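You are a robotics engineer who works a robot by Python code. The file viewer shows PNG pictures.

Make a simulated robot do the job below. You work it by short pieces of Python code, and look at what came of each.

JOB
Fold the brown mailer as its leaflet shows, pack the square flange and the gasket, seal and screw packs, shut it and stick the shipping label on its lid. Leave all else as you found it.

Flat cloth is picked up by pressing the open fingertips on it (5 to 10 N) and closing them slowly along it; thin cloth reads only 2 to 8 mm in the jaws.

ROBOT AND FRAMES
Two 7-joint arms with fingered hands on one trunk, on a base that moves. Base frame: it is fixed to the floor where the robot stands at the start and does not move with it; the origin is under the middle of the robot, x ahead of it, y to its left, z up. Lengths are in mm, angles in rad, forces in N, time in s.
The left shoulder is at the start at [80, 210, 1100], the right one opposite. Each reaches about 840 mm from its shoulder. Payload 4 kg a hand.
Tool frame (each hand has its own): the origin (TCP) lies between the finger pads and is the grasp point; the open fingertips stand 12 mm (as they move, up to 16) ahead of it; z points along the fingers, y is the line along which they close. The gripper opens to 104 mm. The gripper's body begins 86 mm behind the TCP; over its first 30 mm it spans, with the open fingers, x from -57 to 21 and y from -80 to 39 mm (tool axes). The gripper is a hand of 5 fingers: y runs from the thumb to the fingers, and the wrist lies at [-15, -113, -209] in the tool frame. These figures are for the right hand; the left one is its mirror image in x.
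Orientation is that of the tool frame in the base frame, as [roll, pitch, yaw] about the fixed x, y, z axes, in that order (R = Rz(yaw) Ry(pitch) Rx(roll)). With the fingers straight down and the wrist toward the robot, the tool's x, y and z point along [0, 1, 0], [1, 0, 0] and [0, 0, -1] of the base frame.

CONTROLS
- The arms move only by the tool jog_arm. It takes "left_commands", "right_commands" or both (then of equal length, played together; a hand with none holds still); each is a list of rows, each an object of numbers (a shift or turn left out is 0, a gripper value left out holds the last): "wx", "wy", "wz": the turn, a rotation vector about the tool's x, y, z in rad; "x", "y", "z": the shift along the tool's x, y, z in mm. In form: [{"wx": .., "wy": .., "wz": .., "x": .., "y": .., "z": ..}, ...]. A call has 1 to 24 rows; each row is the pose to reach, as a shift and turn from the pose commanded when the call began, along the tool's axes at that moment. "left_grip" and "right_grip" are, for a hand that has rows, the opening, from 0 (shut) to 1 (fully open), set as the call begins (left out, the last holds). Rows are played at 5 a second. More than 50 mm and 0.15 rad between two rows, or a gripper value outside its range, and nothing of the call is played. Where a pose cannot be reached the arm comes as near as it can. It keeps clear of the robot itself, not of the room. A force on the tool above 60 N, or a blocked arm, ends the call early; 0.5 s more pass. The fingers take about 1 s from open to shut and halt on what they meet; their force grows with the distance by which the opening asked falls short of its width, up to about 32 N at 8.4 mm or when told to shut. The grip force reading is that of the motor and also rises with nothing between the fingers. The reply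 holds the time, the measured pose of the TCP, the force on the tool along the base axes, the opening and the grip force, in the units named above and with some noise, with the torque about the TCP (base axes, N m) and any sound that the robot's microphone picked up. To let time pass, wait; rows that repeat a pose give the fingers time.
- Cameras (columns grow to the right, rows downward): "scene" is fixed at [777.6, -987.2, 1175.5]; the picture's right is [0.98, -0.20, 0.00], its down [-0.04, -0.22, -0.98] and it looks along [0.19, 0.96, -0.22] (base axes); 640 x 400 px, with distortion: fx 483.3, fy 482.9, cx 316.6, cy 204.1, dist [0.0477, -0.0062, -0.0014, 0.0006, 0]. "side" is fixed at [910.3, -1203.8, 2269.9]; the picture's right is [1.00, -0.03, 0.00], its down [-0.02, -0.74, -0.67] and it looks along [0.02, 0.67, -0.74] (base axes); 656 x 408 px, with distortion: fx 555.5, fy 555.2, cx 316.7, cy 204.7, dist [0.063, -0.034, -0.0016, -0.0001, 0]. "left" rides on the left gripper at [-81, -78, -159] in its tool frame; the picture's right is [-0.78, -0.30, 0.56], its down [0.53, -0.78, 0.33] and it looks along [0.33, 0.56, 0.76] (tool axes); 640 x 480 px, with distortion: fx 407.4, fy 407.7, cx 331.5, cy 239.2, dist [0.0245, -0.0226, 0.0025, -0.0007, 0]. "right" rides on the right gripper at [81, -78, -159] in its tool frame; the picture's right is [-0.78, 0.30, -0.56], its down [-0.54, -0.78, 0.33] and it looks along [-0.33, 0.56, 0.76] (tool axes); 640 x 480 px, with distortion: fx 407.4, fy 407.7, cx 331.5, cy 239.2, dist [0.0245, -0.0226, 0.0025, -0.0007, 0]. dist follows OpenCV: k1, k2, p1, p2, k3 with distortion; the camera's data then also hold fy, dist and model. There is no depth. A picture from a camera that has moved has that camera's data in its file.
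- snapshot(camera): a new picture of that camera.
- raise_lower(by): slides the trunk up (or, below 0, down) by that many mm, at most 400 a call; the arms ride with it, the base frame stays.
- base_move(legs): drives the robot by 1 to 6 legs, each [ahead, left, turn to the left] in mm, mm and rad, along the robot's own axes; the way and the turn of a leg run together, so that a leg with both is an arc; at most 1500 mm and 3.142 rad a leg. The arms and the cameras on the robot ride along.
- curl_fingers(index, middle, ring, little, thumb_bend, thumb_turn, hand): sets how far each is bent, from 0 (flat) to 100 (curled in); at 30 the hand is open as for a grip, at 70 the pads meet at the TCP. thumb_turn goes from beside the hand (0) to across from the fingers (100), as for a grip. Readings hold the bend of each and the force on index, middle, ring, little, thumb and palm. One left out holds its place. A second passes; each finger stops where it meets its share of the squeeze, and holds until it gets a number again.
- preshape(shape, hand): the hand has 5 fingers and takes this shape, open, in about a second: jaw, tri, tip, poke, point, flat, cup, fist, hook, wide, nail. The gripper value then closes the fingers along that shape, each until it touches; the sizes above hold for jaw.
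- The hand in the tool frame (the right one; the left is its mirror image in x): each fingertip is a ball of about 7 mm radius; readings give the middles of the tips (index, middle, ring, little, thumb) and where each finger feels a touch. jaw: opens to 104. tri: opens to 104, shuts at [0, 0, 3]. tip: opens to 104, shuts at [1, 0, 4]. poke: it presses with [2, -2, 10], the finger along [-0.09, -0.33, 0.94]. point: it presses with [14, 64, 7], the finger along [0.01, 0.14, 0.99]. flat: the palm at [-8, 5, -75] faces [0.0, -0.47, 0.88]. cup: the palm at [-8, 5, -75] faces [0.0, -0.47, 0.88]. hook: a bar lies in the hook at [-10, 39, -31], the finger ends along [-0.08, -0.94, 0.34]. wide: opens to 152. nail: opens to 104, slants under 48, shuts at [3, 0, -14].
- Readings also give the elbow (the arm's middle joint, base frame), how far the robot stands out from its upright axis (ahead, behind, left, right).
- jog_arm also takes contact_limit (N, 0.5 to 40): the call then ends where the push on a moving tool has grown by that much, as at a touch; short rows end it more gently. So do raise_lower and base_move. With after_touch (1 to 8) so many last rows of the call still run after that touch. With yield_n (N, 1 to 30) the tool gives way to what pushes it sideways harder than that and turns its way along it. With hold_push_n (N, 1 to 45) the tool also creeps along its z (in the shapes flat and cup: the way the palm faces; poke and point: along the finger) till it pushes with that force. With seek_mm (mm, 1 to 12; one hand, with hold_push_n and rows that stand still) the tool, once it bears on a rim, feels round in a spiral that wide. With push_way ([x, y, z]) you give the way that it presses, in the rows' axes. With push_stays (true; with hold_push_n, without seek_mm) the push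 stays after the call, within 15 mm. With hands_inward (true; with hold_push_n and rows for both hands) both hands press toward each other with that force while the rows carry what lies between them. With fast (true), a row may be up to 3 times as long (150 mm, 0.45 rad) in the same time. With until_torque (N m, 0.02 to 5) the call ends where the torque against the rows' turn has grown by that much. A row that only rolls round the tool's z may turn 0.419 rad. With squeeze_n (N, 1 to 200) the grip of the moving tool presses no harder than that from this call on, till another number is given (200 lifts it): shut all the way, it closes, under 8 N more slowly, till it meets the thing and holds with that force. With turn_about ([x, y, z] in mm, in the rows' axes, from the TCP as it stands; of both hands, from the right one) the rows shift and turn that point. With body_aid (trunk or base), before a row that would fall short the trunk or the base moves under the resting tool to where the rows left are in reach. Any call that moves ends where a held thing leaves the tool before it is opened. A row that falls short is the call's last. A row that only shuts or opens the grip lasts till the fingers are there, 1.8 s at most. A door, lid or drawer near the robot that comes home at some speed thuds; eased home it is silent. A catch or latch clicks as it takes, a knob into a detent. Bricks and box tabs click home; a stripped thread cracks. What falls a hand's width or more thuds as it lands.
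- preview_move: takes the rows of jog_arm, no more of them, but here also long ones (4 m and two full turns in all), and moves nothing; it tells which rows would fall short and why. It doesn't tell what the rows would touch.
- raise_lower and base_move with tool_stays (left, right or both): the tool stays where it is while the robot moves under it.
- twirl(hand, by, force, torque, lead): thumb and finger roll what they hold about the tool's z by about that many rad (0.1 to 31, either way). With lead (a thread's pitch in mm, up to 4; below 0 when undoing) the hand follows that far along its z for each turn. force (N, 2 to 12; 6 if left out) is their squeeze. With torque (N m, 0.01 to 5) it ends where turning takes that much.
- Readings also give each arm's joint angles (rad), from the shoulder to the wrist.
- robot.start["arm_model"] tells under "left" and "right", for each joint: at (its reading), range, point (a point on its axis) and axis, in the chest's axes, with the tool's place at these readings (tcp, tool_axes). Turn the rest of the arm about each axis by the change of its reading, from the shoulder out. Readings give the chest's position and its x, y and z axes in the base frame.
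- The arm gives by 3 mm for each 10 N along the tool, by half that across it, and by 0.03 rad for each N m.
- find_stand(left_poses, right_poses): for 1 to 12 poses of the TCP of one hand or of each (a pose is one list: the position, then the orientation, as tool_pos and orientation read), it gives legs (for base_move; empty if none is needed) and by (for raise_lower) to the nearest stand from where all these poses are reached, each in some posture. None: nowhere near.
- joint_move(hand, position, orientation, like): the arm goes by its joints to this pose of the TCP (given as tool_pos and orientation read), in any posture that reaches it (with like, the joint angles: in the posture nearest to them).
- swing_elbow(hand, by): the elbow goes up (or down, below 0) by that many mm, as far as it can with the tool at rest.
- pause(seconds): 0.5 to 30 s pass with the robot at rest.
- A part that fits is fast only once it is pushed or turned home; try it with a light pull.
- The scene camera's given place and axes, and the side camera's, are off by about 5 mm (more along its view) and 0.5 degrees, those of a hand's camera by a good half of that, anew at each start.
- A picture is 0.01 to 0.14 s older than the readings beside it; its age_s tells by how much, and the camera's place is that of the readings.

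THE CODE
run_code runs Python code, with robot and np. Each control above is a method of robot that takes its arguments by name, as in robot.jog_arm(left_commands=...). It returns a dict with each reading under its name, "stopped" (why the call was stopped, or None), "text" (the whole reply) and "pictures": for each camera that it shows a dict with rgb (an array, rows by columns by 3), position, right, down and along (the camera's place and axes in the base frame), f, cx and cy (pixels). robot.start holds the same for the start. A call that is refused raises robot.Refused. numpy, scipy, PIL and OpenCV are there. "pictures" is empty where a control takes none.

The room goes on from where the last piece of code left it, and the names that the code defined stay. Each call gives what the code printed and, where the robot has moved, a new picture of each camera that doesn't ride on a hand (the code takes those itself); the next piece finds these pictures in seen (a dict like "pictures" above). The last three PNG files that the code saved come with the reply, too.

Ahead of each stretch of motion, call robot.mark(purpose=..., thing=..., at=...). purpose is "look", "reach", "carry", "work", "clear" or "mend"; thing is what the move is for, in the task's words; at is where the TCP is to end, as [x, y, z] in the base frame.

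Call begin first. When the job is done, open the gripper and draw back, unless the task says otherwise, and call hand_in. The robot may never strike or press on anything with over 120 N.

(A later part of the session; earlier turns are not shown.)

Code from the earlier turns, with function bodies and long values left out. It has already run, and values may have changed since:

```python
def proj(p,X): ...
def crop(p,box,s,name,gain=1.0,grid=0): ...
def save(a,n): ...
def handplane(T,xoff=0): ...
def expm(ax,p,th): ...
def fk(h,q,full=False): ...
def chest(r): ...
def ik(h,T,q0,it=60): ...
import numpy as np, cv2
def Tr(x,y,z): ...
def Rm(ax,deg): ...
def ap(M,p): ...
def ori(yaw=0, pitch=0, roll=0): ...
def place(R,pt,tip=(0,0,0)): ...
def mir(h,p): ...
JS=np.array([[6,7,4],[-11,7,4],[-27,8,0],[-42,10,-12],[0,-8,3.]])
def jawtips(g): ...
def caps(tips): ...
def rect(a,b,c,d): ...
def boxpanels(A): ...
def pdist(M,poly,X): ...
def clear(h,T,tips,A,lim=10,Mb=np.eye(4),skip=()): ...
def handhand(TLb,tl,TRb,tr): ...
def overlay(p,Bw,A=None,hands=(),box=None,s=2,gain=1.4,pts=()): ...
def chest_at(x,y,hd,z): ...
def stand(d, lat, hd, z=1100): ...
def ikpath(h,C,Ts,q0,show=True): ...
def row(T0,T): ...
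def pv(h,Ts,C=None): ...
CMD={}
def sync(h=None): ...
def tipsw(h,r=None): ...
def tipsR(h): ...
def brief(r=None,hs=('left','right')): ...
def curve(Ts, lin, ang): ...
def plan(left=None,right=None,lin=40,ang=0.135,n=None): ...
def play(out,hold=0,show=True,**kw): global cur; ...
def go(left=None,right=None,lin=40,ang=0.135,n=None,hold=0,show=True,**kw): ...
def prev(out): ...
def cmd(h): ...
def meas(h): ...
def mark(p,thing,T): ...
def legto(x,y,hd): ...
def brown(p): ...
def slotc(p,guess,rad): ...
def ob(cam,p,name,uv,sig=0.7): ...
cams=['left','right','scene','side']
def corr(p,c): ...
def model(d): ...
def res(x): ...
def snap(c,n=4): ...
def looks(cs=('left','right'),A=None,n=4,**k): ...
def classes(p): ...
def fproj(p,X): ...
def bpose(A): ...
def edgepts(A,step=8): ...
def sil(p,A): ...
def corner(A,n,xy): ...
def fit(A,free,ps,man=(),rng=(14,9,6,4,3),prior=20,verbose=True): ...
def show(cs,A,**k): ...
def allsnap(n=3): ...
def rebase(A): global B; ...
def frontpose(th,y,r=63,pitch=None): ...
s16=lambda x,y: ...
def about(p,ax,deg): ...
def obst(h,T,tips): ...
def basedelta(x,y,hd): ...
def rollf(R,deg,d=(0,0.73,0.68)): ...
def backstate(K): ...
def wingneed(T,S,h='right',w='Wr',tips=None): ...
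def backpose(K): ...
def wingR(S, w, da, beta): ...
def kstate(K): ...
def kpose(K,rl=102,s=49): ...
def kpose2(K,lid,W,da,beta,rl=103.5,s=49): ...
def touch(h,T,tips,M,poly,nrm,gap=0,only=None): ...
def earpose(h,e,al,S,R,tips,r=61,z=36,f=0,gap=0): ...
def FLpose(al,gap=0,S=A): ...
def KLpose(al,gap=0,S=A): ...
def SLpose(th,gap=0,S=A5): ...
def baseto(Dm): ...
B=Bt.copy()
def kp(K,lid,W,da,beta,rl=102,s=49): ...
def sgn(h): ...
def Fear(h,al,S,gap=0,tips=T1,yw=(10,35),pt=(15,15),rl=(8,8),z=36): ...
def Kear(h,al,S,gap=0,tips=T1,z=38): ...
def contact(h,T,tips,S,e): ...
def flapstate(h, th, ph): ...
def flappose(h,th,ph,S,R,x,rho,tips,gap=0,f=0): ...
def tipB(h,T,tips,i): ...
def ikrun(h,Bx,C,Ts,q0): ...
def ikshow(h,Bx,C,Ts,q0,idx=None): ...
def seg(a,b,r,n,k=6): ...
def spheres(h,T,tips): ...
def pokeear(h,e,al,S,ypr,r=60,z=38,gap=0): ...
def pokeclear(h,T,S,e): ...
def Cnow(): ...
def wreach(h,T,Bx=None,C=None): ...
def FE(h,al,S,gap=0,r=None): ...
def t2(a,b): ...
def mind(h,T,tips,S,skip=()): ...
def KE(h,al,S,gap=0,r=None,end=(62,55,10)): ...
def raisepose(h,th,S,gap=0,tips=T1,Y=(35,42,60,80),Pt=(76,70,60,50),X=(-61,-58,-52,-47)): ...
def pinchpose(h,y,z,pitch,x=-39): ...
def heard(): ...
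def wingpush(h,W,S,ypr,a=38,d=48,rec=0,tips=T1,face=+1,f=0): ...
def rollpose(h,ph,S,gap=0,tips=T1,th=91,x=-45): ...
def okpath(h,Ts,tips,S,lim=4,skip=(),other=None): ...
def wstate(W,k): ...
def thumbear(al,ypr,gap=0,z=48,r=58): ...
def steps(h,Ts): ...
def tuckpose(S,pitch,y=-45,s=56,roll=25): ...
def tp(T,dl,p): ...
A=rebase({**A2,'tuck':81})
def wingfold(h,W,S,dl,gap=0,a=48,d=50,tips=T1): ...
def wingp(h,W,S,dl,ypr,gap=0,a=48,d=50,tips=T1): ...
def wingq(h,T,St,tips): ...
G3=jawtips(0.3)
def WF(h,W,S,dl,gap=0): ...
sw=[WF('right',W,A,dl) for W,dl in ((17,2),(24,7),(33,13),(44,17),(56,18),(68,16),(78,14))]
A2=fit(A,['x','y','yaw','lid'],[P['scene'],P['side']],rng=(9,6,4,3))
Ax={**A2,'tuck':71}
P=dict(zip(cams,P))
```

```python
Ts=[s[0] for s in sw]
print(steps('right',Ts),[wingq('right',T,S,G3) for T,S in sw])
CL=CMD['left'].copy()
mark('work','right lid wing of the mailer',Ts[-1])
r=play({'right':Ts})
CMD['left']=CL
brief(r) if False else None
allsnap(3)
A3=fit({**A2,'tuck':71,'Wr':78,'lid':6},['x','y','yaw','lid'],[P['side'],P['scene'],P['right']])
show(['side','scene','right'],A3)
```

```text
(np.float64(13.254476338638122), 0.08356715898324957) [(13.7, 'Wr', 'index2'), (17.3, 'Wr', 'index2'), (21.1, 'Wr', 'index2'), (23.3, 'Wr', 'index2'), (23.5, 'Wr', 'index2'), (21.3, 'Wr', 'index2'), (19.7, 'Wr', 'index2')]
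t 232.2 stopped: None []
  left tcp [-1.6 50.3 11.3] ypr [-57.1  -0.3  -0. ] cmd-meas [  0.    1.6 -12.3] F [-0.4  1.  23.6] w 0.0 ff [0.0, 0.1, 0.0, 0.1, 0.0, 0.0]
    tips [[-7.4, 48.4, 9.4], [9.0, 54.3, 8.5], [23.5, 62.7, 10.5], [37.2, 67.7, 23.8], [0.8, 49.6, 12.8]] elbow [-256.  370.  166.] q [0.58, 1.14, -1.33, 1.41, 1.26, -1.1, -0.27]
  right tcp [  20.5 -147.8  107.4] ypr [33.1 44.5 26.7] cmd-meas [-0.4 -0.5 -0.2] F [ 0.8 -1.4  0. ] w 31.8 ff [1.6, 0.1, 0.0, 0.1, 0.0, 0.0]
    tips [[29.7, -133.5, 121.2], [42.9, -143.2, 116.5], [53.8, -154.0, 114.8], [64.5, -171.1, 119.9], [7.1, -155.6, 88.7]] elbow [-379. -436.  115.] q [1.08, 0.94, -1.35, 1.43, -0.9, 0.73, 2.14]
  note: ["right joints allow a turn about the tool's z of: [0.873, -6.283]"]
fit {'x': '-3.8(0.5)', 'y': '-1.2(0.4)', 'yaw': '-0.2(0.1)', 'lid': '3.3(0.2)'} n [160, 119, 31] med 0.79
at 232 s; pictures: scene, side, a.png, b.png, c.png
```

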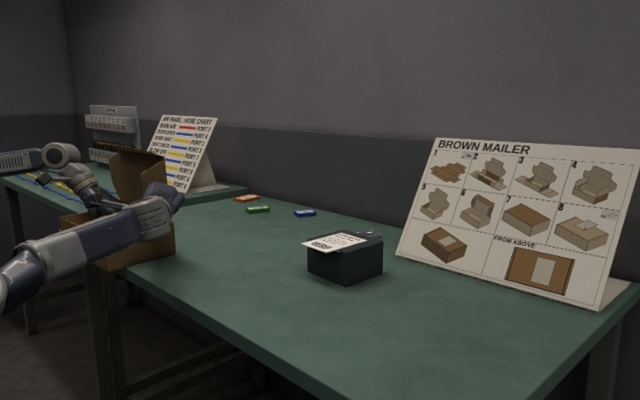

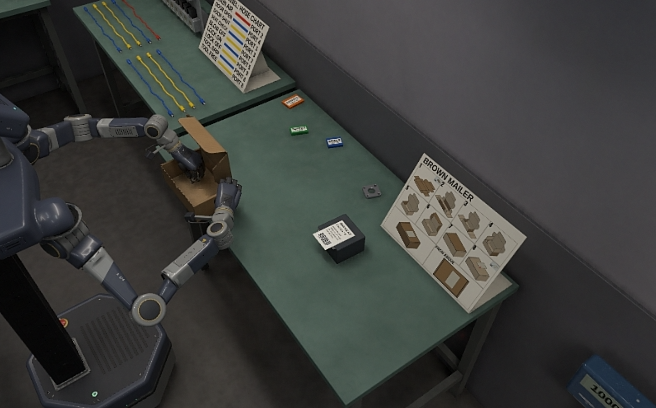

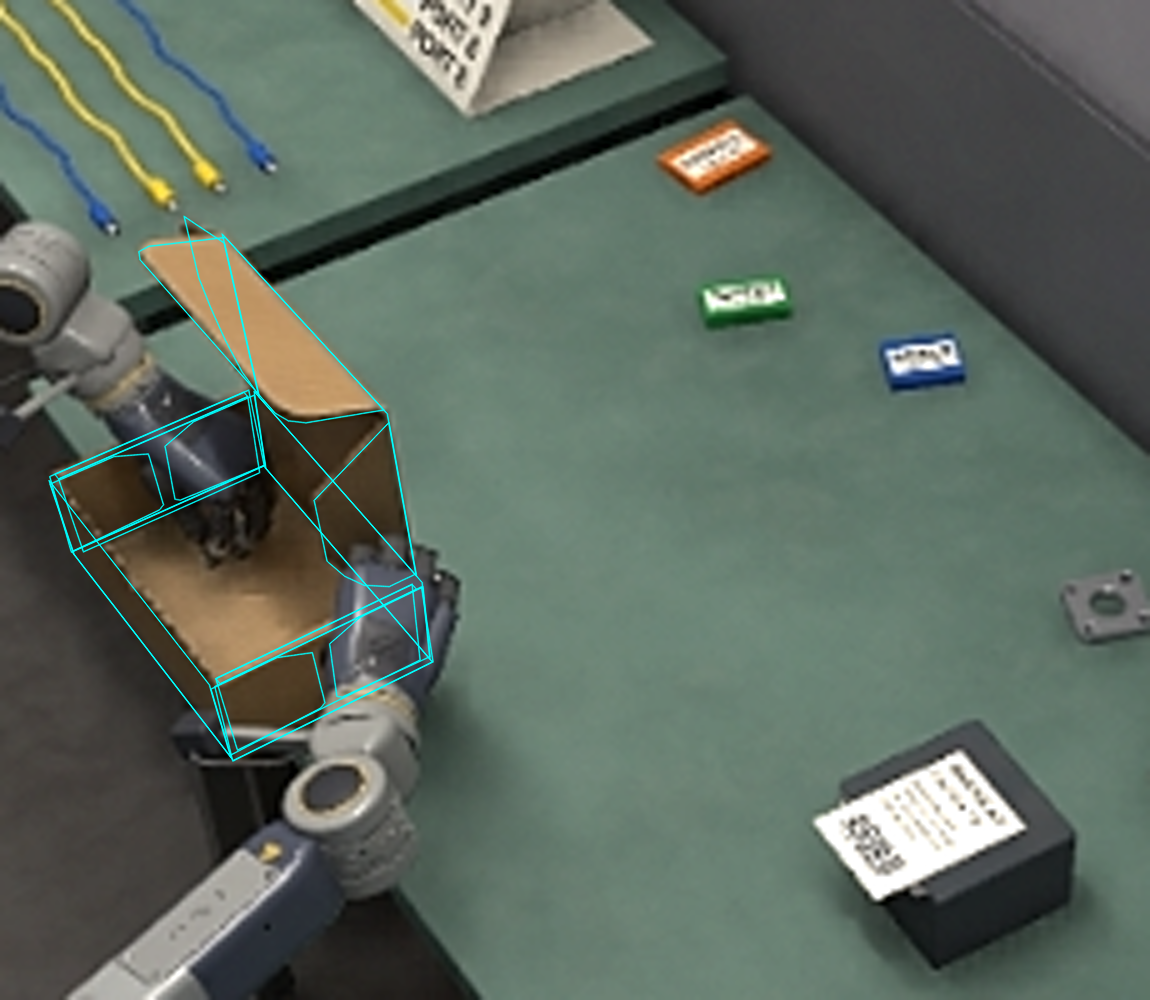

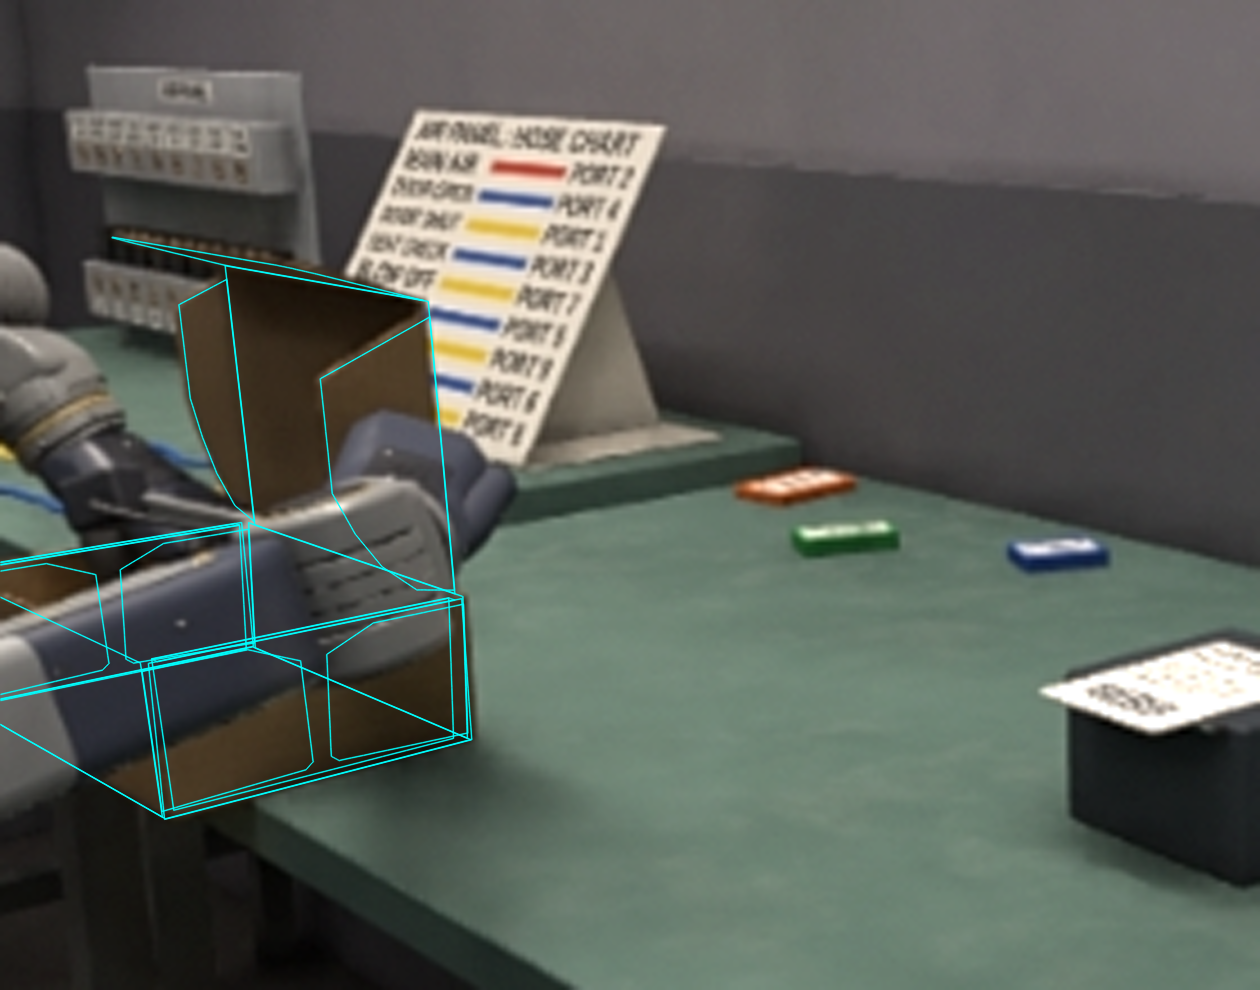

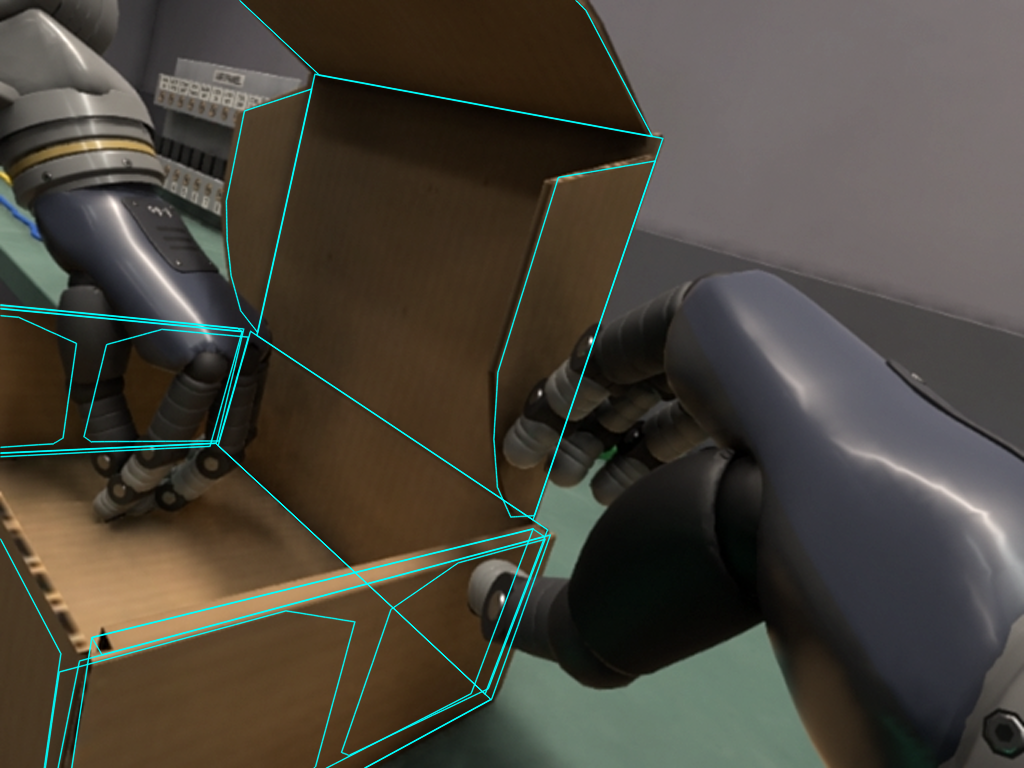

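```python
def WF(h,W,S,dl,gap=0):
    I=lambda v: np.interp(W,[15,54,85,122,135],v)
    return wingp(h,W,S,dl,(I((33,33,33,32,32)),I((35,42,45,46,46)),I((42,36,24,10,6))),gap=gap,a=50,d=52,tips=G3)
sw2=[WF('right',W,A,dl) for W,dl in ((88,11),(99,8),(109,5),(118,3),(126,2),(132,1))]
for T,S in sw2:
    print(S['Wr'],np.round(tipB('right',T,G3,0),1),np.round(tipB('right',T,G3,4),1),wingq('right',T,S,G3),handhand(meas('left'),JS,T,G3)[0])
print(steps('right',[s[0] for s in sw2]))
print(pv('right',[B@s[0] for s in sw2]))
```

```text
88 [  30.1 -124.7  125. ] [   7.  -146.7   91.7] (17.1, 'Sr', 'thumb3') 130.9
99 [  31.7 -114.7  127.7] [   8.5 -136.6   94.5] (12.6, 'Tr', 'thumb3') 122.2
109 [  35.2 -105.5  130.3] [  11.9 -127.5   97.2] (12.4, 'Sr', 'thumb3') 114.9
118 [ 39.2 -97.5 131.6] [  15.6 -119.5   98.7] (13.9, 'Ir', 'thumb3') 108.8
126 [ 43.  -90.7 132. ] [  19.3 -112.7   99.2] (13.5, 'Wr', 'middle3') 103.7
132 [ 46.7 -85.9 132.2] [  22.8 -108.    99.6] (10.9, 'Wr', 'middle3') 99.9
(np.float64(10.543686672263984), 0.0765904458385952)
{'stopped': None, 'text': 'every row is in reach\nright fingertips at the last pose, as now bent (base frame): [[615.0, 172.0, 933.0], [632.0, 167.0, 932.0], [646.0, 160.0, 934.0], [659.0, 148.0, 944.0], [609.0, 140.0, 901.0]]', 'every row is in reach': '', 'right fingertips at the last pose, as now bent (base frame)': [[615.0, 172.0, 933.0], [632.0, 167.0, 932.0], [646.0, 160.0, 934.0], [659.0, 148.0, 944.0], [609.0, 140.0, 901.0]], 'pictures': {}}
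at 232 s; pictures: scene, side
```

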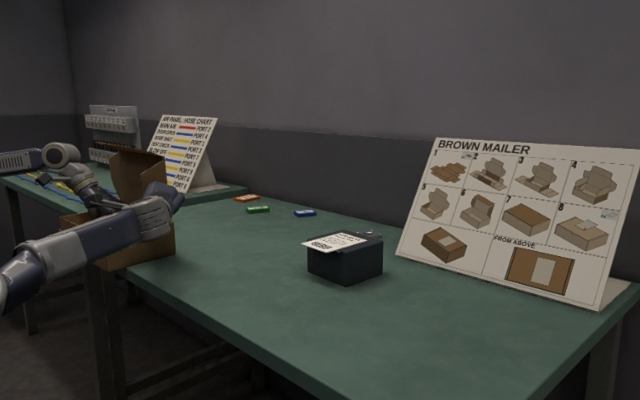

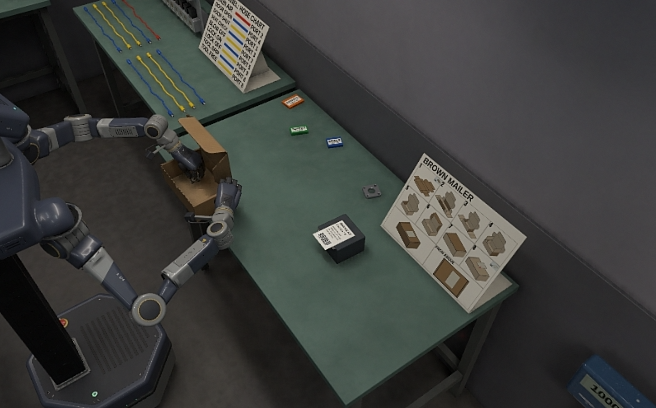

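```python
Ts=[s[0] for s in sw2[:5]]
mark('work','right lid wing of the mailer',Ts[-1])
r=play({'right':Ts})
CMD['left']=CL
allsnap(3)
A3=fit({**A2,'tuck':71,'Wr':122,'lid':-4,'x':0,'y':0,'yaw':-.2},['lid','Wr'],[P['side'],P['scene'],P['right']])
show(['side','scene','right'],A3)
```

```text
t 233.8 stopped: None []
  left tcp [-1.6 50.3 11.3] ypr [-57.1  -0.3  -0. ] cmd-meas [  0.    1.6 -12.3] F [-0.3  0.9 24. ] w 0.0 ff [0.0, 0.0, 0.0, 0.1, 0.0, 0.0]
    tips [[-7.4, 48.4, 9.4], [9.0, 54.3, 8.5], [23.5, 62.7, 10.5], [37.2, 67.7, 23.8], [0.8, 49.6, 12.8]] elbow [-253.  369.  165.] q [0.58, 1.14, -1.33, 1.42, 1.26, -1.1, -0.27]
  right tcp [  31.4 -104.6  117.4] ypr [31.9 46.2  8.7] cmd-meas [ 0.2 -0.9  0.4] F [-1.5 -2.2 -0.6] w 32.7 ff [2.2, 0.0, 0.0, 0.0, 0.1, 0.0]
    tips [[43.6, -89.6, 131.9], [52.9, -103.5, 129.2], [60.9, -116.7, 130.9], [66.2, -134.5, 140.2], [18.7, -112.5, 98.1]] elbow [-345. -475.  220.] q [1.03, 1.31, -1.79, 1.72, -1.13, -0.08, 2.52]
  note: ["right joints allow a turn about the tool's z of: [2.967, 0.0]"]
fit {'lid': '-4.6(0.1)', 'Wr': '122.0(20.0)'} n [235, 88, 3] med 0.98
at 234 s; pictures: scene, side, a.png, b.png, c.png
```

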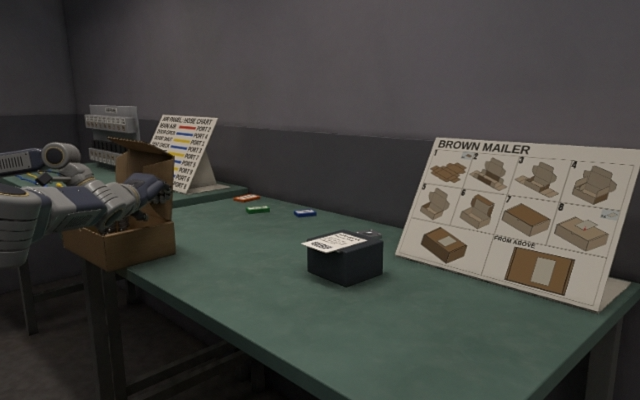

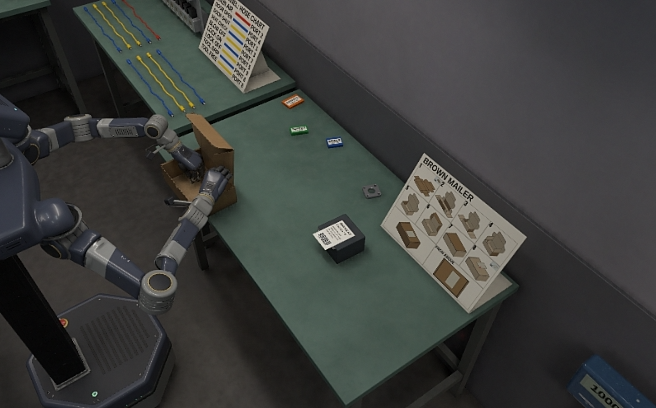

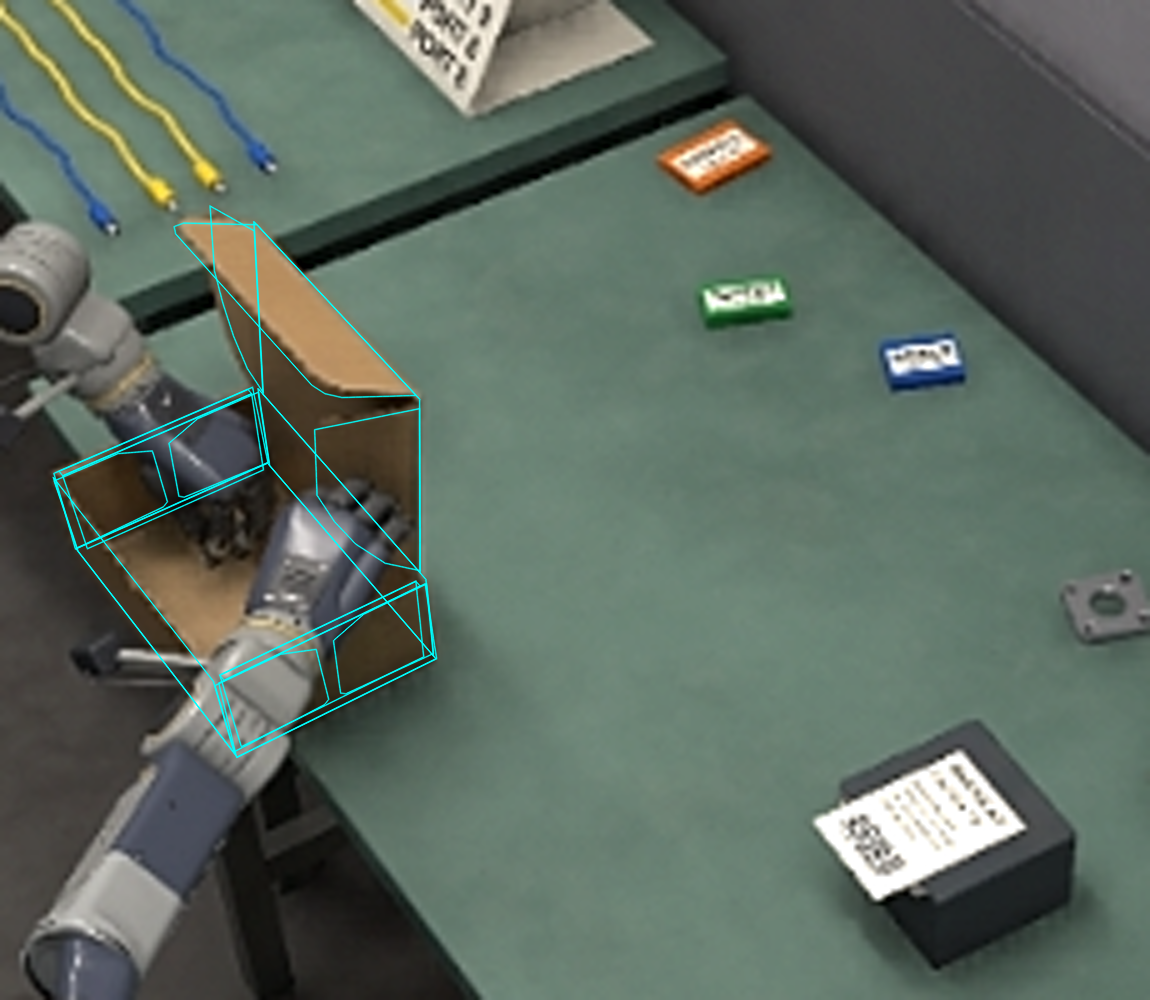

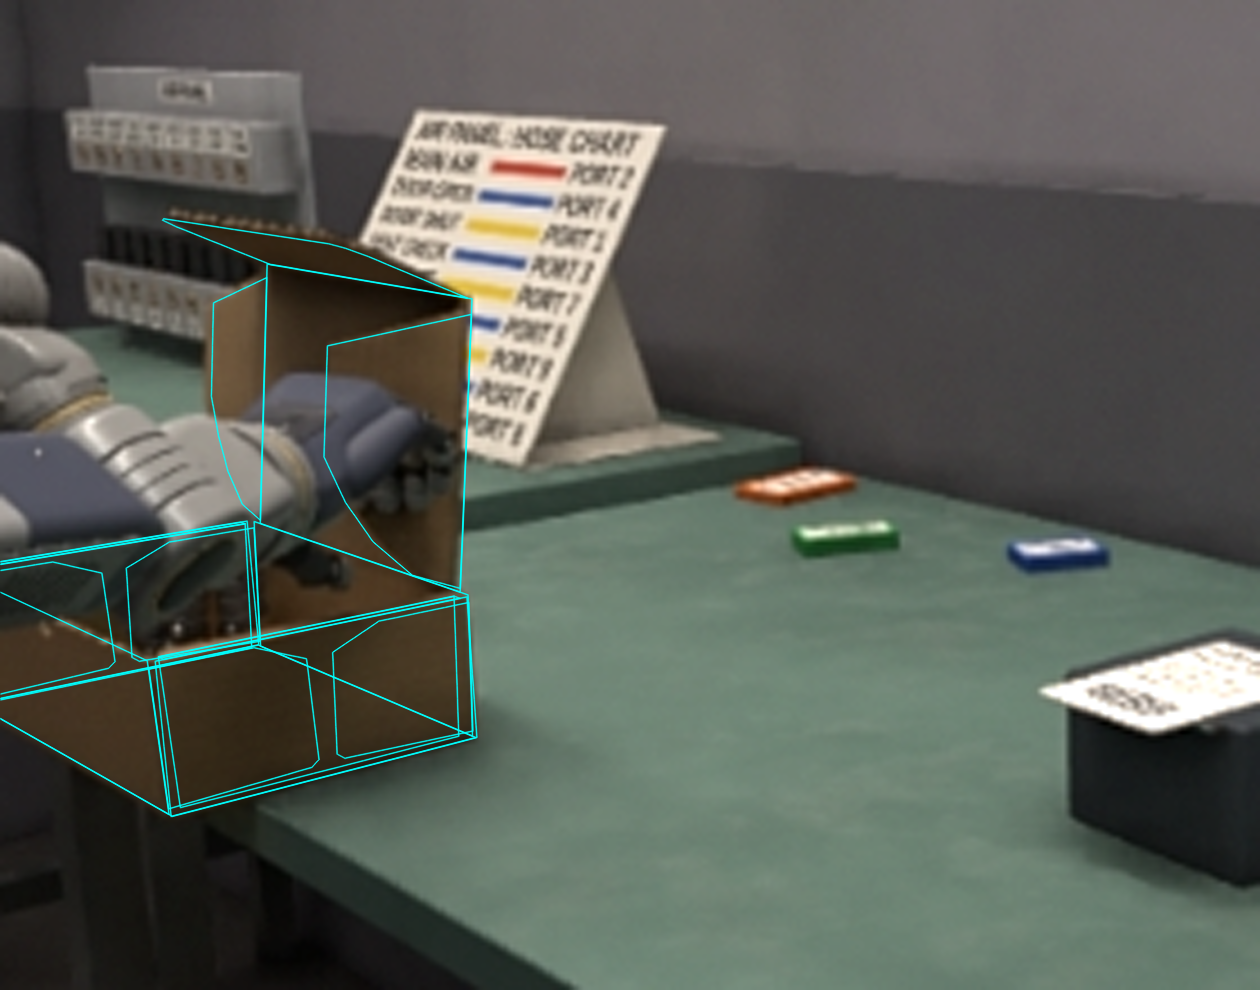

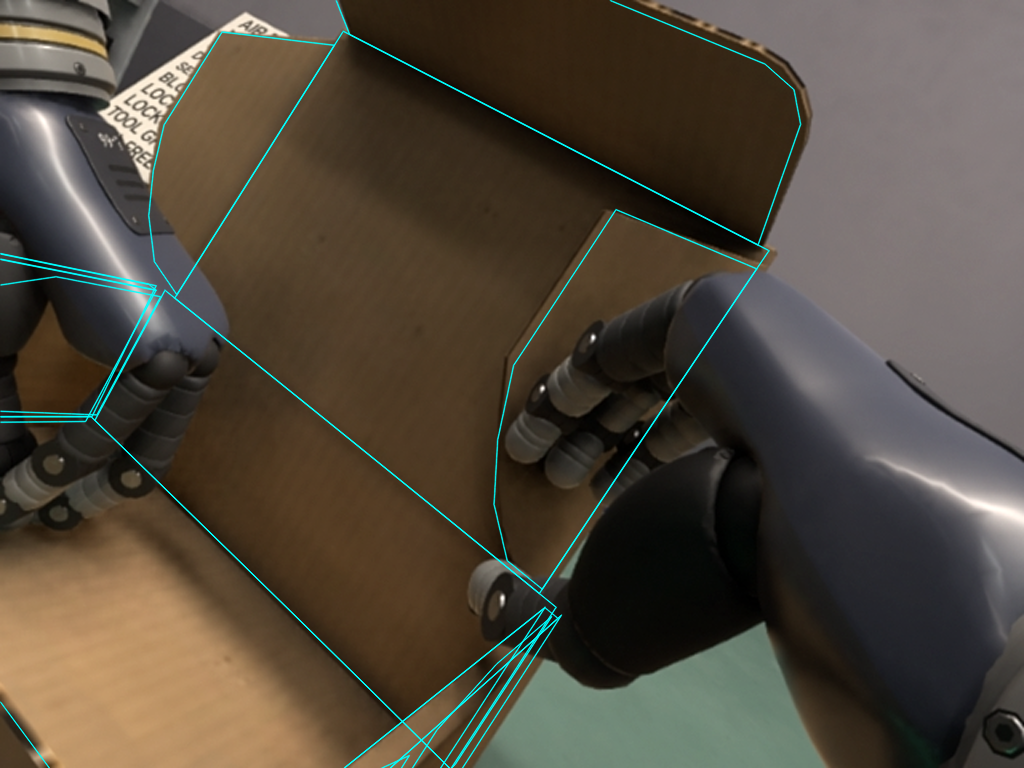

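```python
pk=WF('right',133,A,2)
back=[WF('right',W,A,dl) for W,dl in ((122,3),(108,4),(94,4),(84,4))]
Ts=[pk[0]]+[s[0] for s in back]
print(steps('right',Ts),[wingq('right',T,S,G3) for T,S in [pk]+back])
mark('work','right lid wing of the mailer',Ts[-1])
r=play({'right':Ts})
CMD['left']=CL
allsnap(3)
A3={**A2,'tuck':69,'Wr':95,'lid':-4}
show(['side','scene','right'],A3)
print([(j['range']) for j in robot.start['arm_model']['right']['joints']] if 'joints' in robot.start['arm_model']['right'] else robot.start['arm_model']['right'])
```

```text
(np.float64(13.048948075292902), 0.0975231608789705) [(10.5, 'Wr', 'middle3'), (14.1, 'Tr', 'thumb3'), (13.3, 'Sr', 'thumb3'), (17.8, 'Sr', 'thumb3'), (18.3, 'Wr', 'index2')]
t 235.4 stopped: None []
  left tcp [-1.6 50.3 11.3] ypr [-57.1  -0.2   0. ] cmd-meas [  0.    1.6 -12.3] F [ 0.   0.  24.2] w 0.0 ff [0.1, 0.1, 0.0, 0.0, 0.1, 0.0]
    tips [[-7.4, 48.4, 9.4], [9.0, 54.3, 8.5], [23.5, 62.7, 10.5], [37.1, 67.7, 23.8], [0.8, 49.6, 12.8]] elbow [-253.  371.  170.] q [0.58, 1.14, -1.33, 1.42, 1.26, -1.1, -0.27]
  right tcp [  27.6 -144.5  115.3] ypr [33.4 45.3 23.8] cmd-meas [-0.4  1.3  0.5] F [0.7 0.5 0.1] w 33.9 ff [0.0, 0.0, 0.1, 0.0, 0.0, 0.1]
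    tips [[38.2, -129.2, 130.7], [49.8, -140.3, 125.0], [60.5, -151.4, 123.9], [70.4, -168.7, 129.7], [14.5, -152.3, 96.3]] elbow [-378. -428.  113.] q [1.06, 0.92, -1.29, 1.45, -1.0, 0.71, 2.19]
  note: ["right joints allow a turn about the tool's z of: [0.698, -6.283]"]
{'at': [0.33022, 1.23447, -0.54489, 1.63276, 0.53459, -2.01568, 0.47997], 'range': [[-1.8675, 1.8675], [-1.15192, 2.16421], [-2.56563, 2.56563], [0.03491, 2.56563], [-2.86234, 2.86234], [-2.00713, 2.00713], [-3.00197, 3.00197]], 'point': [[76.6, -210.7, 70.2], [76.8, -210.6, 0.2], [157.3, -238.1, -29.3], [336.3, -310.3, -114.2], [354.1, -264.7, -29.3], [430.9, -179.8, 139.5], [473.3, -179.7, 83.8]], 'axis': [[0.0029, 0.0006, -1.0], [-0.3242, -0.946, -0.0015], [0.8939, -0.3059, -0.3276], [-0.1169, -0.8647, 0.4884], [0.3765, 0.4165, 0.8275], [0.3676, -0.8871, 0.2792], [0.6056, 0.0004, -0.7958]], 'slides': [False, False, False, False, False, False, False], 'tcp': [545.4, -164.7, -69.1], 'tool_axes': [[-0.0002, 1.0, 0.0004], [1.0, 0.0002, 0.0047], [0.0047, 0.0004, -1.0]]}
at 235 s; pictures: scene, side, a.png, b.png, c.png
```

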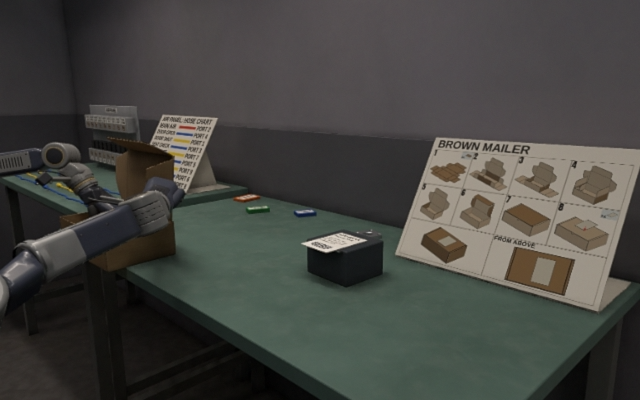

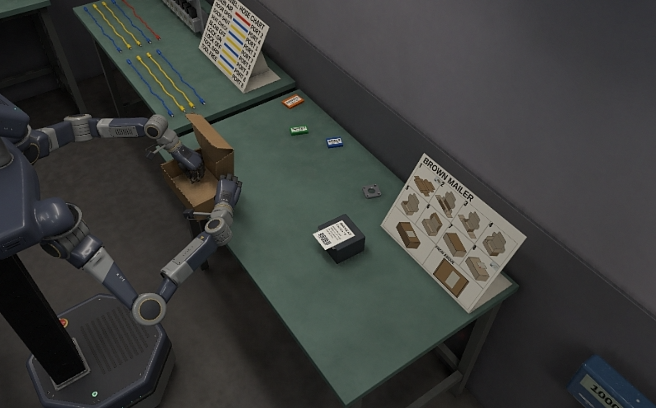

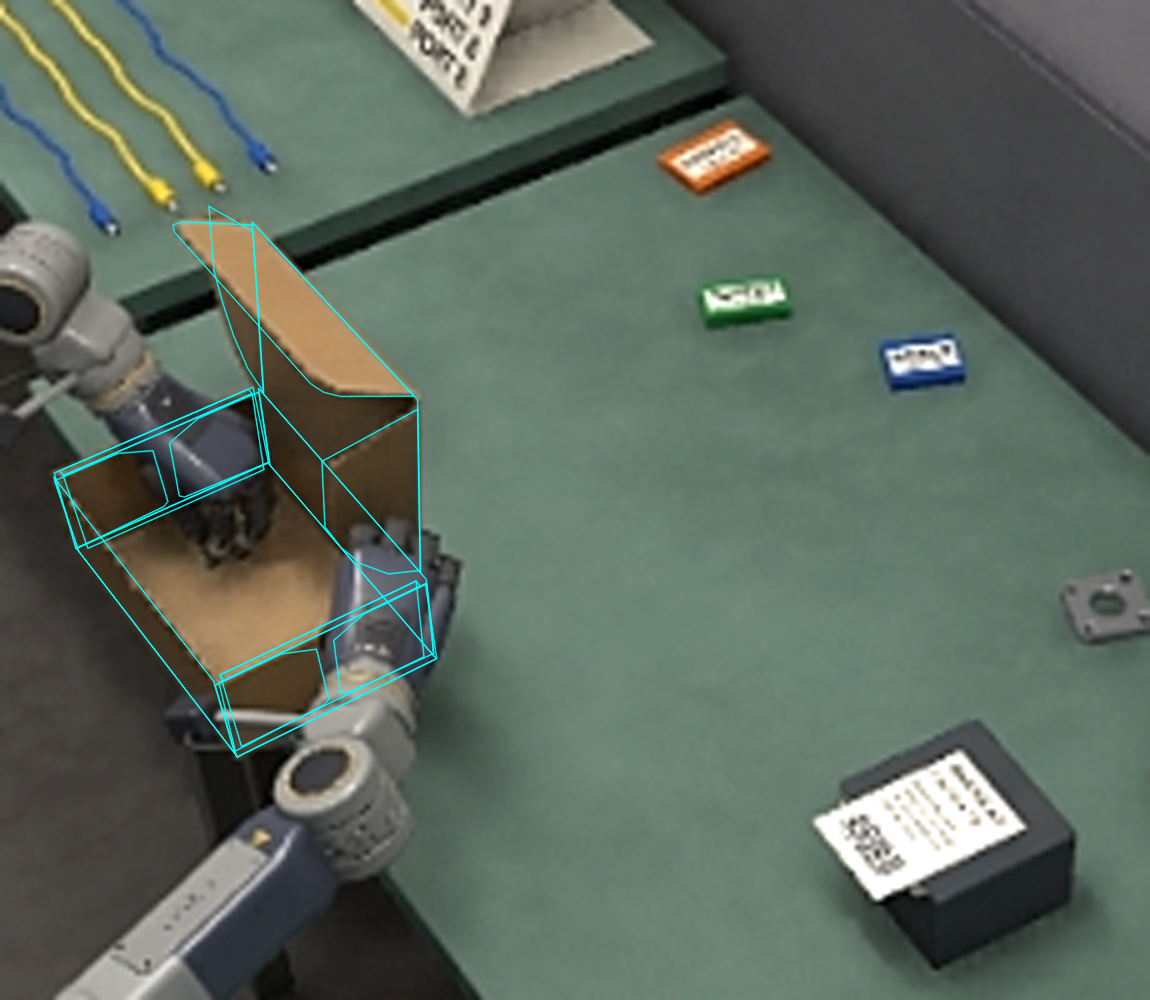

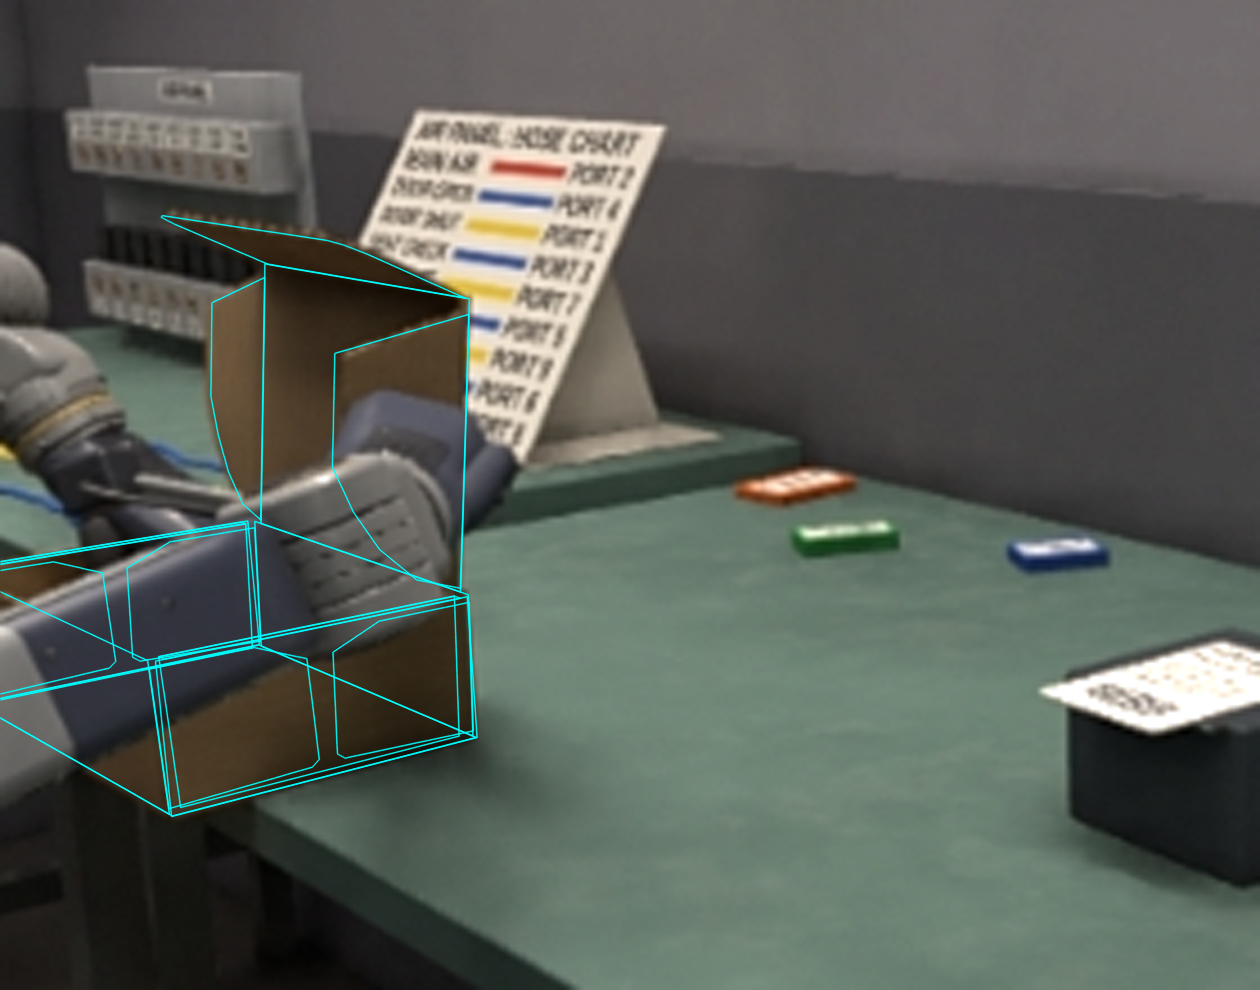

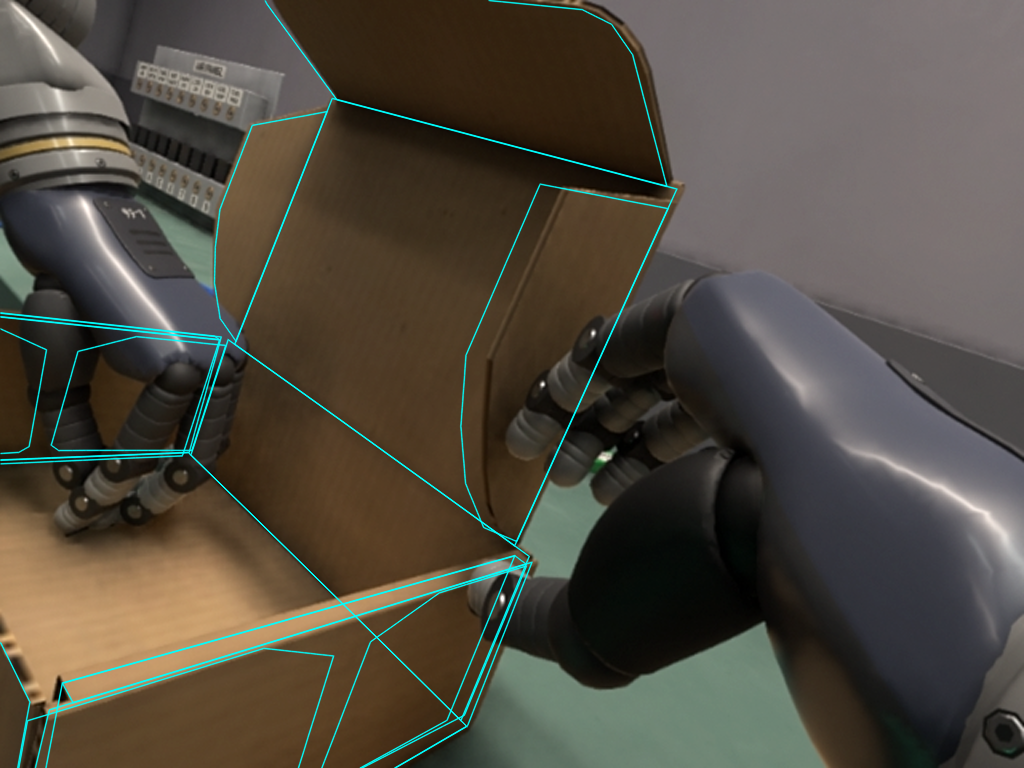

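```python
p=P['right']
M,poly=boxpanels({**A3,'Wr':90})['Wr']; print(np.round(poly,1)); print(np.round(M,2))
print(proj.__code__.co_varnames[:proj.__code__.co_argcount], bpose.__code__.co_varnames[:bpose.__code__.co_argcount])
Bw=B@bpose(A3)
for W in (84,87,90,93):
    M,poly=boxpanels({**A3,'Wr':W})['Wr']
    pts=ap(Bw@M,np.c_[poly[:,:2],np.zeros(len(poly))])
    print(W,np.round(np.array(proj(p,pts))*1.6,0).tolist())
crop(p,(270,90,450,370),4,'a.png',1.8)
```

```text
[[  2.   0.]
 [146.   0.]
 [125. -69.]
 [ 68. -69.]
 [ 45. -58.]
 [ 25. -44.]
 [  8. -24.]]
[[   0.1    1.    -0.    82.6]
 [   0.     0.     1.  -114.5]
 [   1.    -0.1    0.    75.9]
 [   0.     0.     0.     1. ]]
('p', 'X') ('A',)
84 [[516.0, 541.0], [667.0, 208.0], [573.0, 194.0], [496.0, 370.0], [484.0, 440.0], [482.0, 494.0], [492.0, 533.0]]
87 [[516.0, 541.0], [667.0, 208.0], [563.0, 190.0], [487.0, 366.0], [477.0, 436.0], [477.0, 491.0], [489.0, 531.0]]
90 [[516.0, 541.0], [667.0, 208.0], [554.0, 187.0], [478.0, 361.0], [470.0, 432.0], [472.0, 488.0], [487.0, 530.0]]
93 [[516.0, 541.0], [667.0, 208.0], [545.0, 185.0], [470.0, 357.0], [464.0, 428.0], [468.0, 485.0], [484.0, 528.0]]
at 235 s; pictures: a.png
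```

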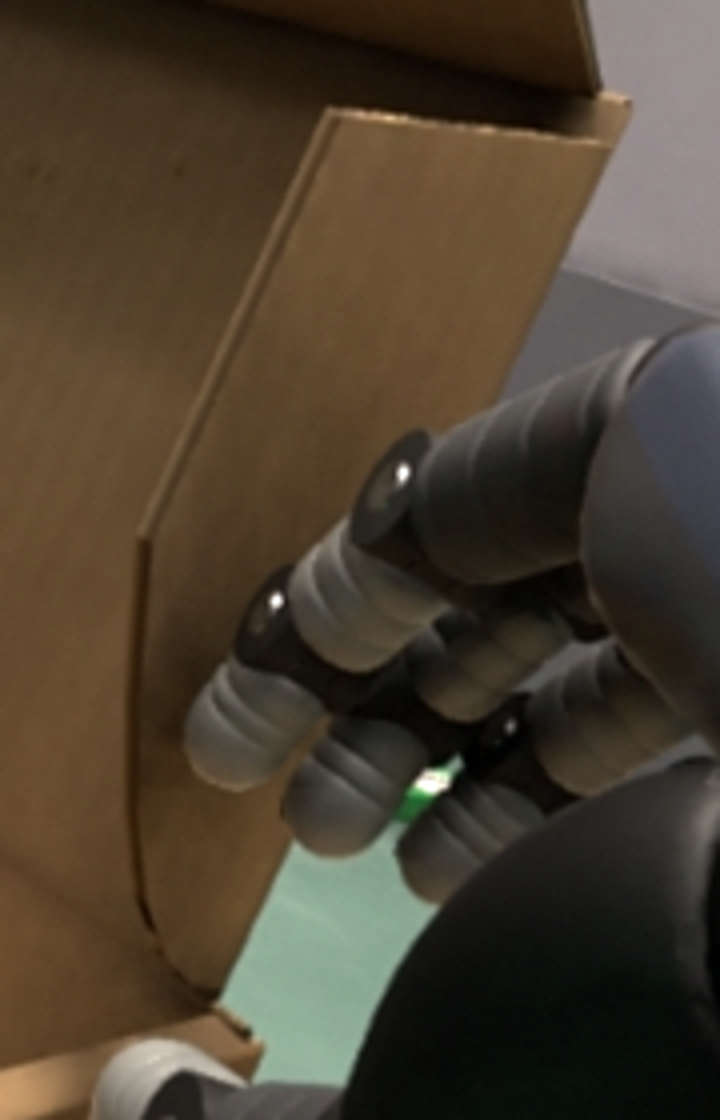

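```python
import time
from PIL import Image
ims=[]
for k in range(4):
    time.sleep(2.5)
    r=robot.snapshot(camera='right'); pp=r['pictures']['right']
    ims.append(pp['rgb'][100:260,290:380]); print(r.get('time'), r['text'][:60])
Image.fromarray(np.hstack([p['rgb'][100:260,290:380]]+ims)).resize((90*5*3,160*3),Image.BICUBIC).point(lambda v:min(255,int(v*1.8))).save('a.png')
```

```text
None taken
None taken
None taken
None taken
at 235 s; pictures: a.png
```

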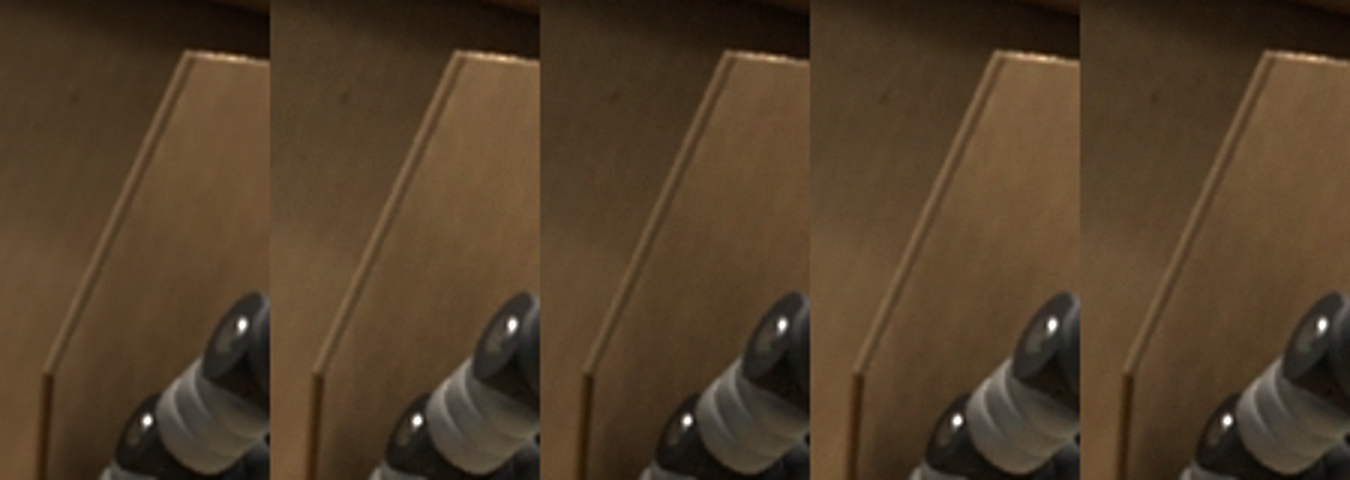

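```python
def WF(h,W,S,dl,gap=0):
    I=lambda v: np.interp(W,[15,54,85,122,145],v)
    return wingp(h,W,S,dl,(I((33,33,33,32,32)),I((35,42,45,46,46)),I((42,36,24,10,-2))),gap=gap,a=50,d=52,tips=G3)
seq=[WF('right',W,A,dl) for W,dl in ((100,4),(116,4),(129,3),(138,2),(141,1),(141,1),(130,2),(117,3),(103,4),(90,4))]
Ts=[s[0] for s in seq]
print(steps('right',Ts),[wingq('right',T,S,G3) for T,S in seq])
print(min(handhand(meas('left'),JS,T,G3)[0] for T in Ts))
r=pv('right',[B@T for T in Ts]); print(r['text'][:200])
st=steps('right',Ts)
assert st[1]<0.15 and 'every row' in r['text'] and min(wingq('right',T,S,G3)[0] for T,S in seq)>5
mark('work','right lid wing of the mailer',Ts[-1])
r=play({'right':Ts})
CMD['left']=CL
allsnap(3)
p=P['right']
for W in (90,93,96,99,102):
    M,poly=boxpanels({**A3,'Wr':W})['Wr']
    pts=ap(Bw@M,np.c_[poly[:,:2],np.zeros(len(poly))])
    print(W,np.round(np.array(proj(p,pts))*1.6,0).tolist()[1:4])
show(['right'],{**A3,'Wr':96})
```

```text
(np.float64(14.716823807399296), 0.11143846260612758) [(15.2, 'Sr', 'thumb3'), (13.1, 'Tr', 'thumb3'), (12.9, 'Wr', 'middle3'), (9.9, 'Wr', 'middle3'), (8.9, 'Wr', 'middle3'), (8.9, 'Wr', 'middle3'), (12.6, 'Wr', 'middle3'), (13.9, 'Ir', 'thumb3'), (14.3, 'Tr', 'thumb3'), (18.2, 'Wr', 'index2')]
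94.7
every row is in reach
right fingertips at the last pose, as now bent (base frame): [[627.0, 138.0, 934.0], [643.0, 136.0, 929.0], [659.0, 131.0, 928.0], [676.0, 123.0, 934.0], [620.0, 106.0, 900.0]]
t 238.3 stopped: None []
  left tcp [-1.5 50.2 11.4] ypr [-57.1  -0.2   0. ] cmd-meas [ -0.1   1.7 -12.4] F [ 0.6 -0.2 24.1] w 0.0 ff [0.0, 0.1, 0.1, 0.1, 0.0, 0.1]
    tips [[-7.7, 49.1, 9.7], [9.2, 54.2, 8.6], [23.6, 62.6, 10.6], [37.3, 67.6, 23.9], [0.9, 49.5, 12.9]] elbow [-256.  368.  167.] q [0.58, 1.14, -1.34, 1.41, 1.26, -1.09, -0.27]
  right tcp [  25.9 -137.7  115.5] ypr [33.  45.4 22.2] cmd-meas [-0.  -0.   0.5] F [ 0.6 -0.5  0.4] w 32.7 ff [0.0, 0.0, 0.1, 0.0, 0.0, 0.0]
    tips [[36.8, -122.5, 130.8], [48.0, -134.0, 125.8], [58.5, -145.4, 124.6], [67.9, -162.9, 130.8], [12.9, -145.5, 96.5]] elbow [-381. -428.  108.] q [1.07, 0.9, -1.32, 1.5, -1.06, 0.65, 2.22]
  note: ["right joints allow a turn about the tool's z of: [0.698, -6.283]"]
90 [[686.0, 210.0], [582.0, 188.0], [501.0, 364.0]]
93 [[686.0, 210.0], [573.0, 185.0], [492.0, 360.0]]
96 [[686.0, 210.0], [564.0, 182.0], [484.0, 355.0]]
99 [[686.0, 210.0], [555.0, 180.0], [477.0, 351.0]]
102 [[686.0, 210.0], [547.0, 178.0], [470.0, 347.0]]
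at 238 s; pictures: scene, side, a.png
```

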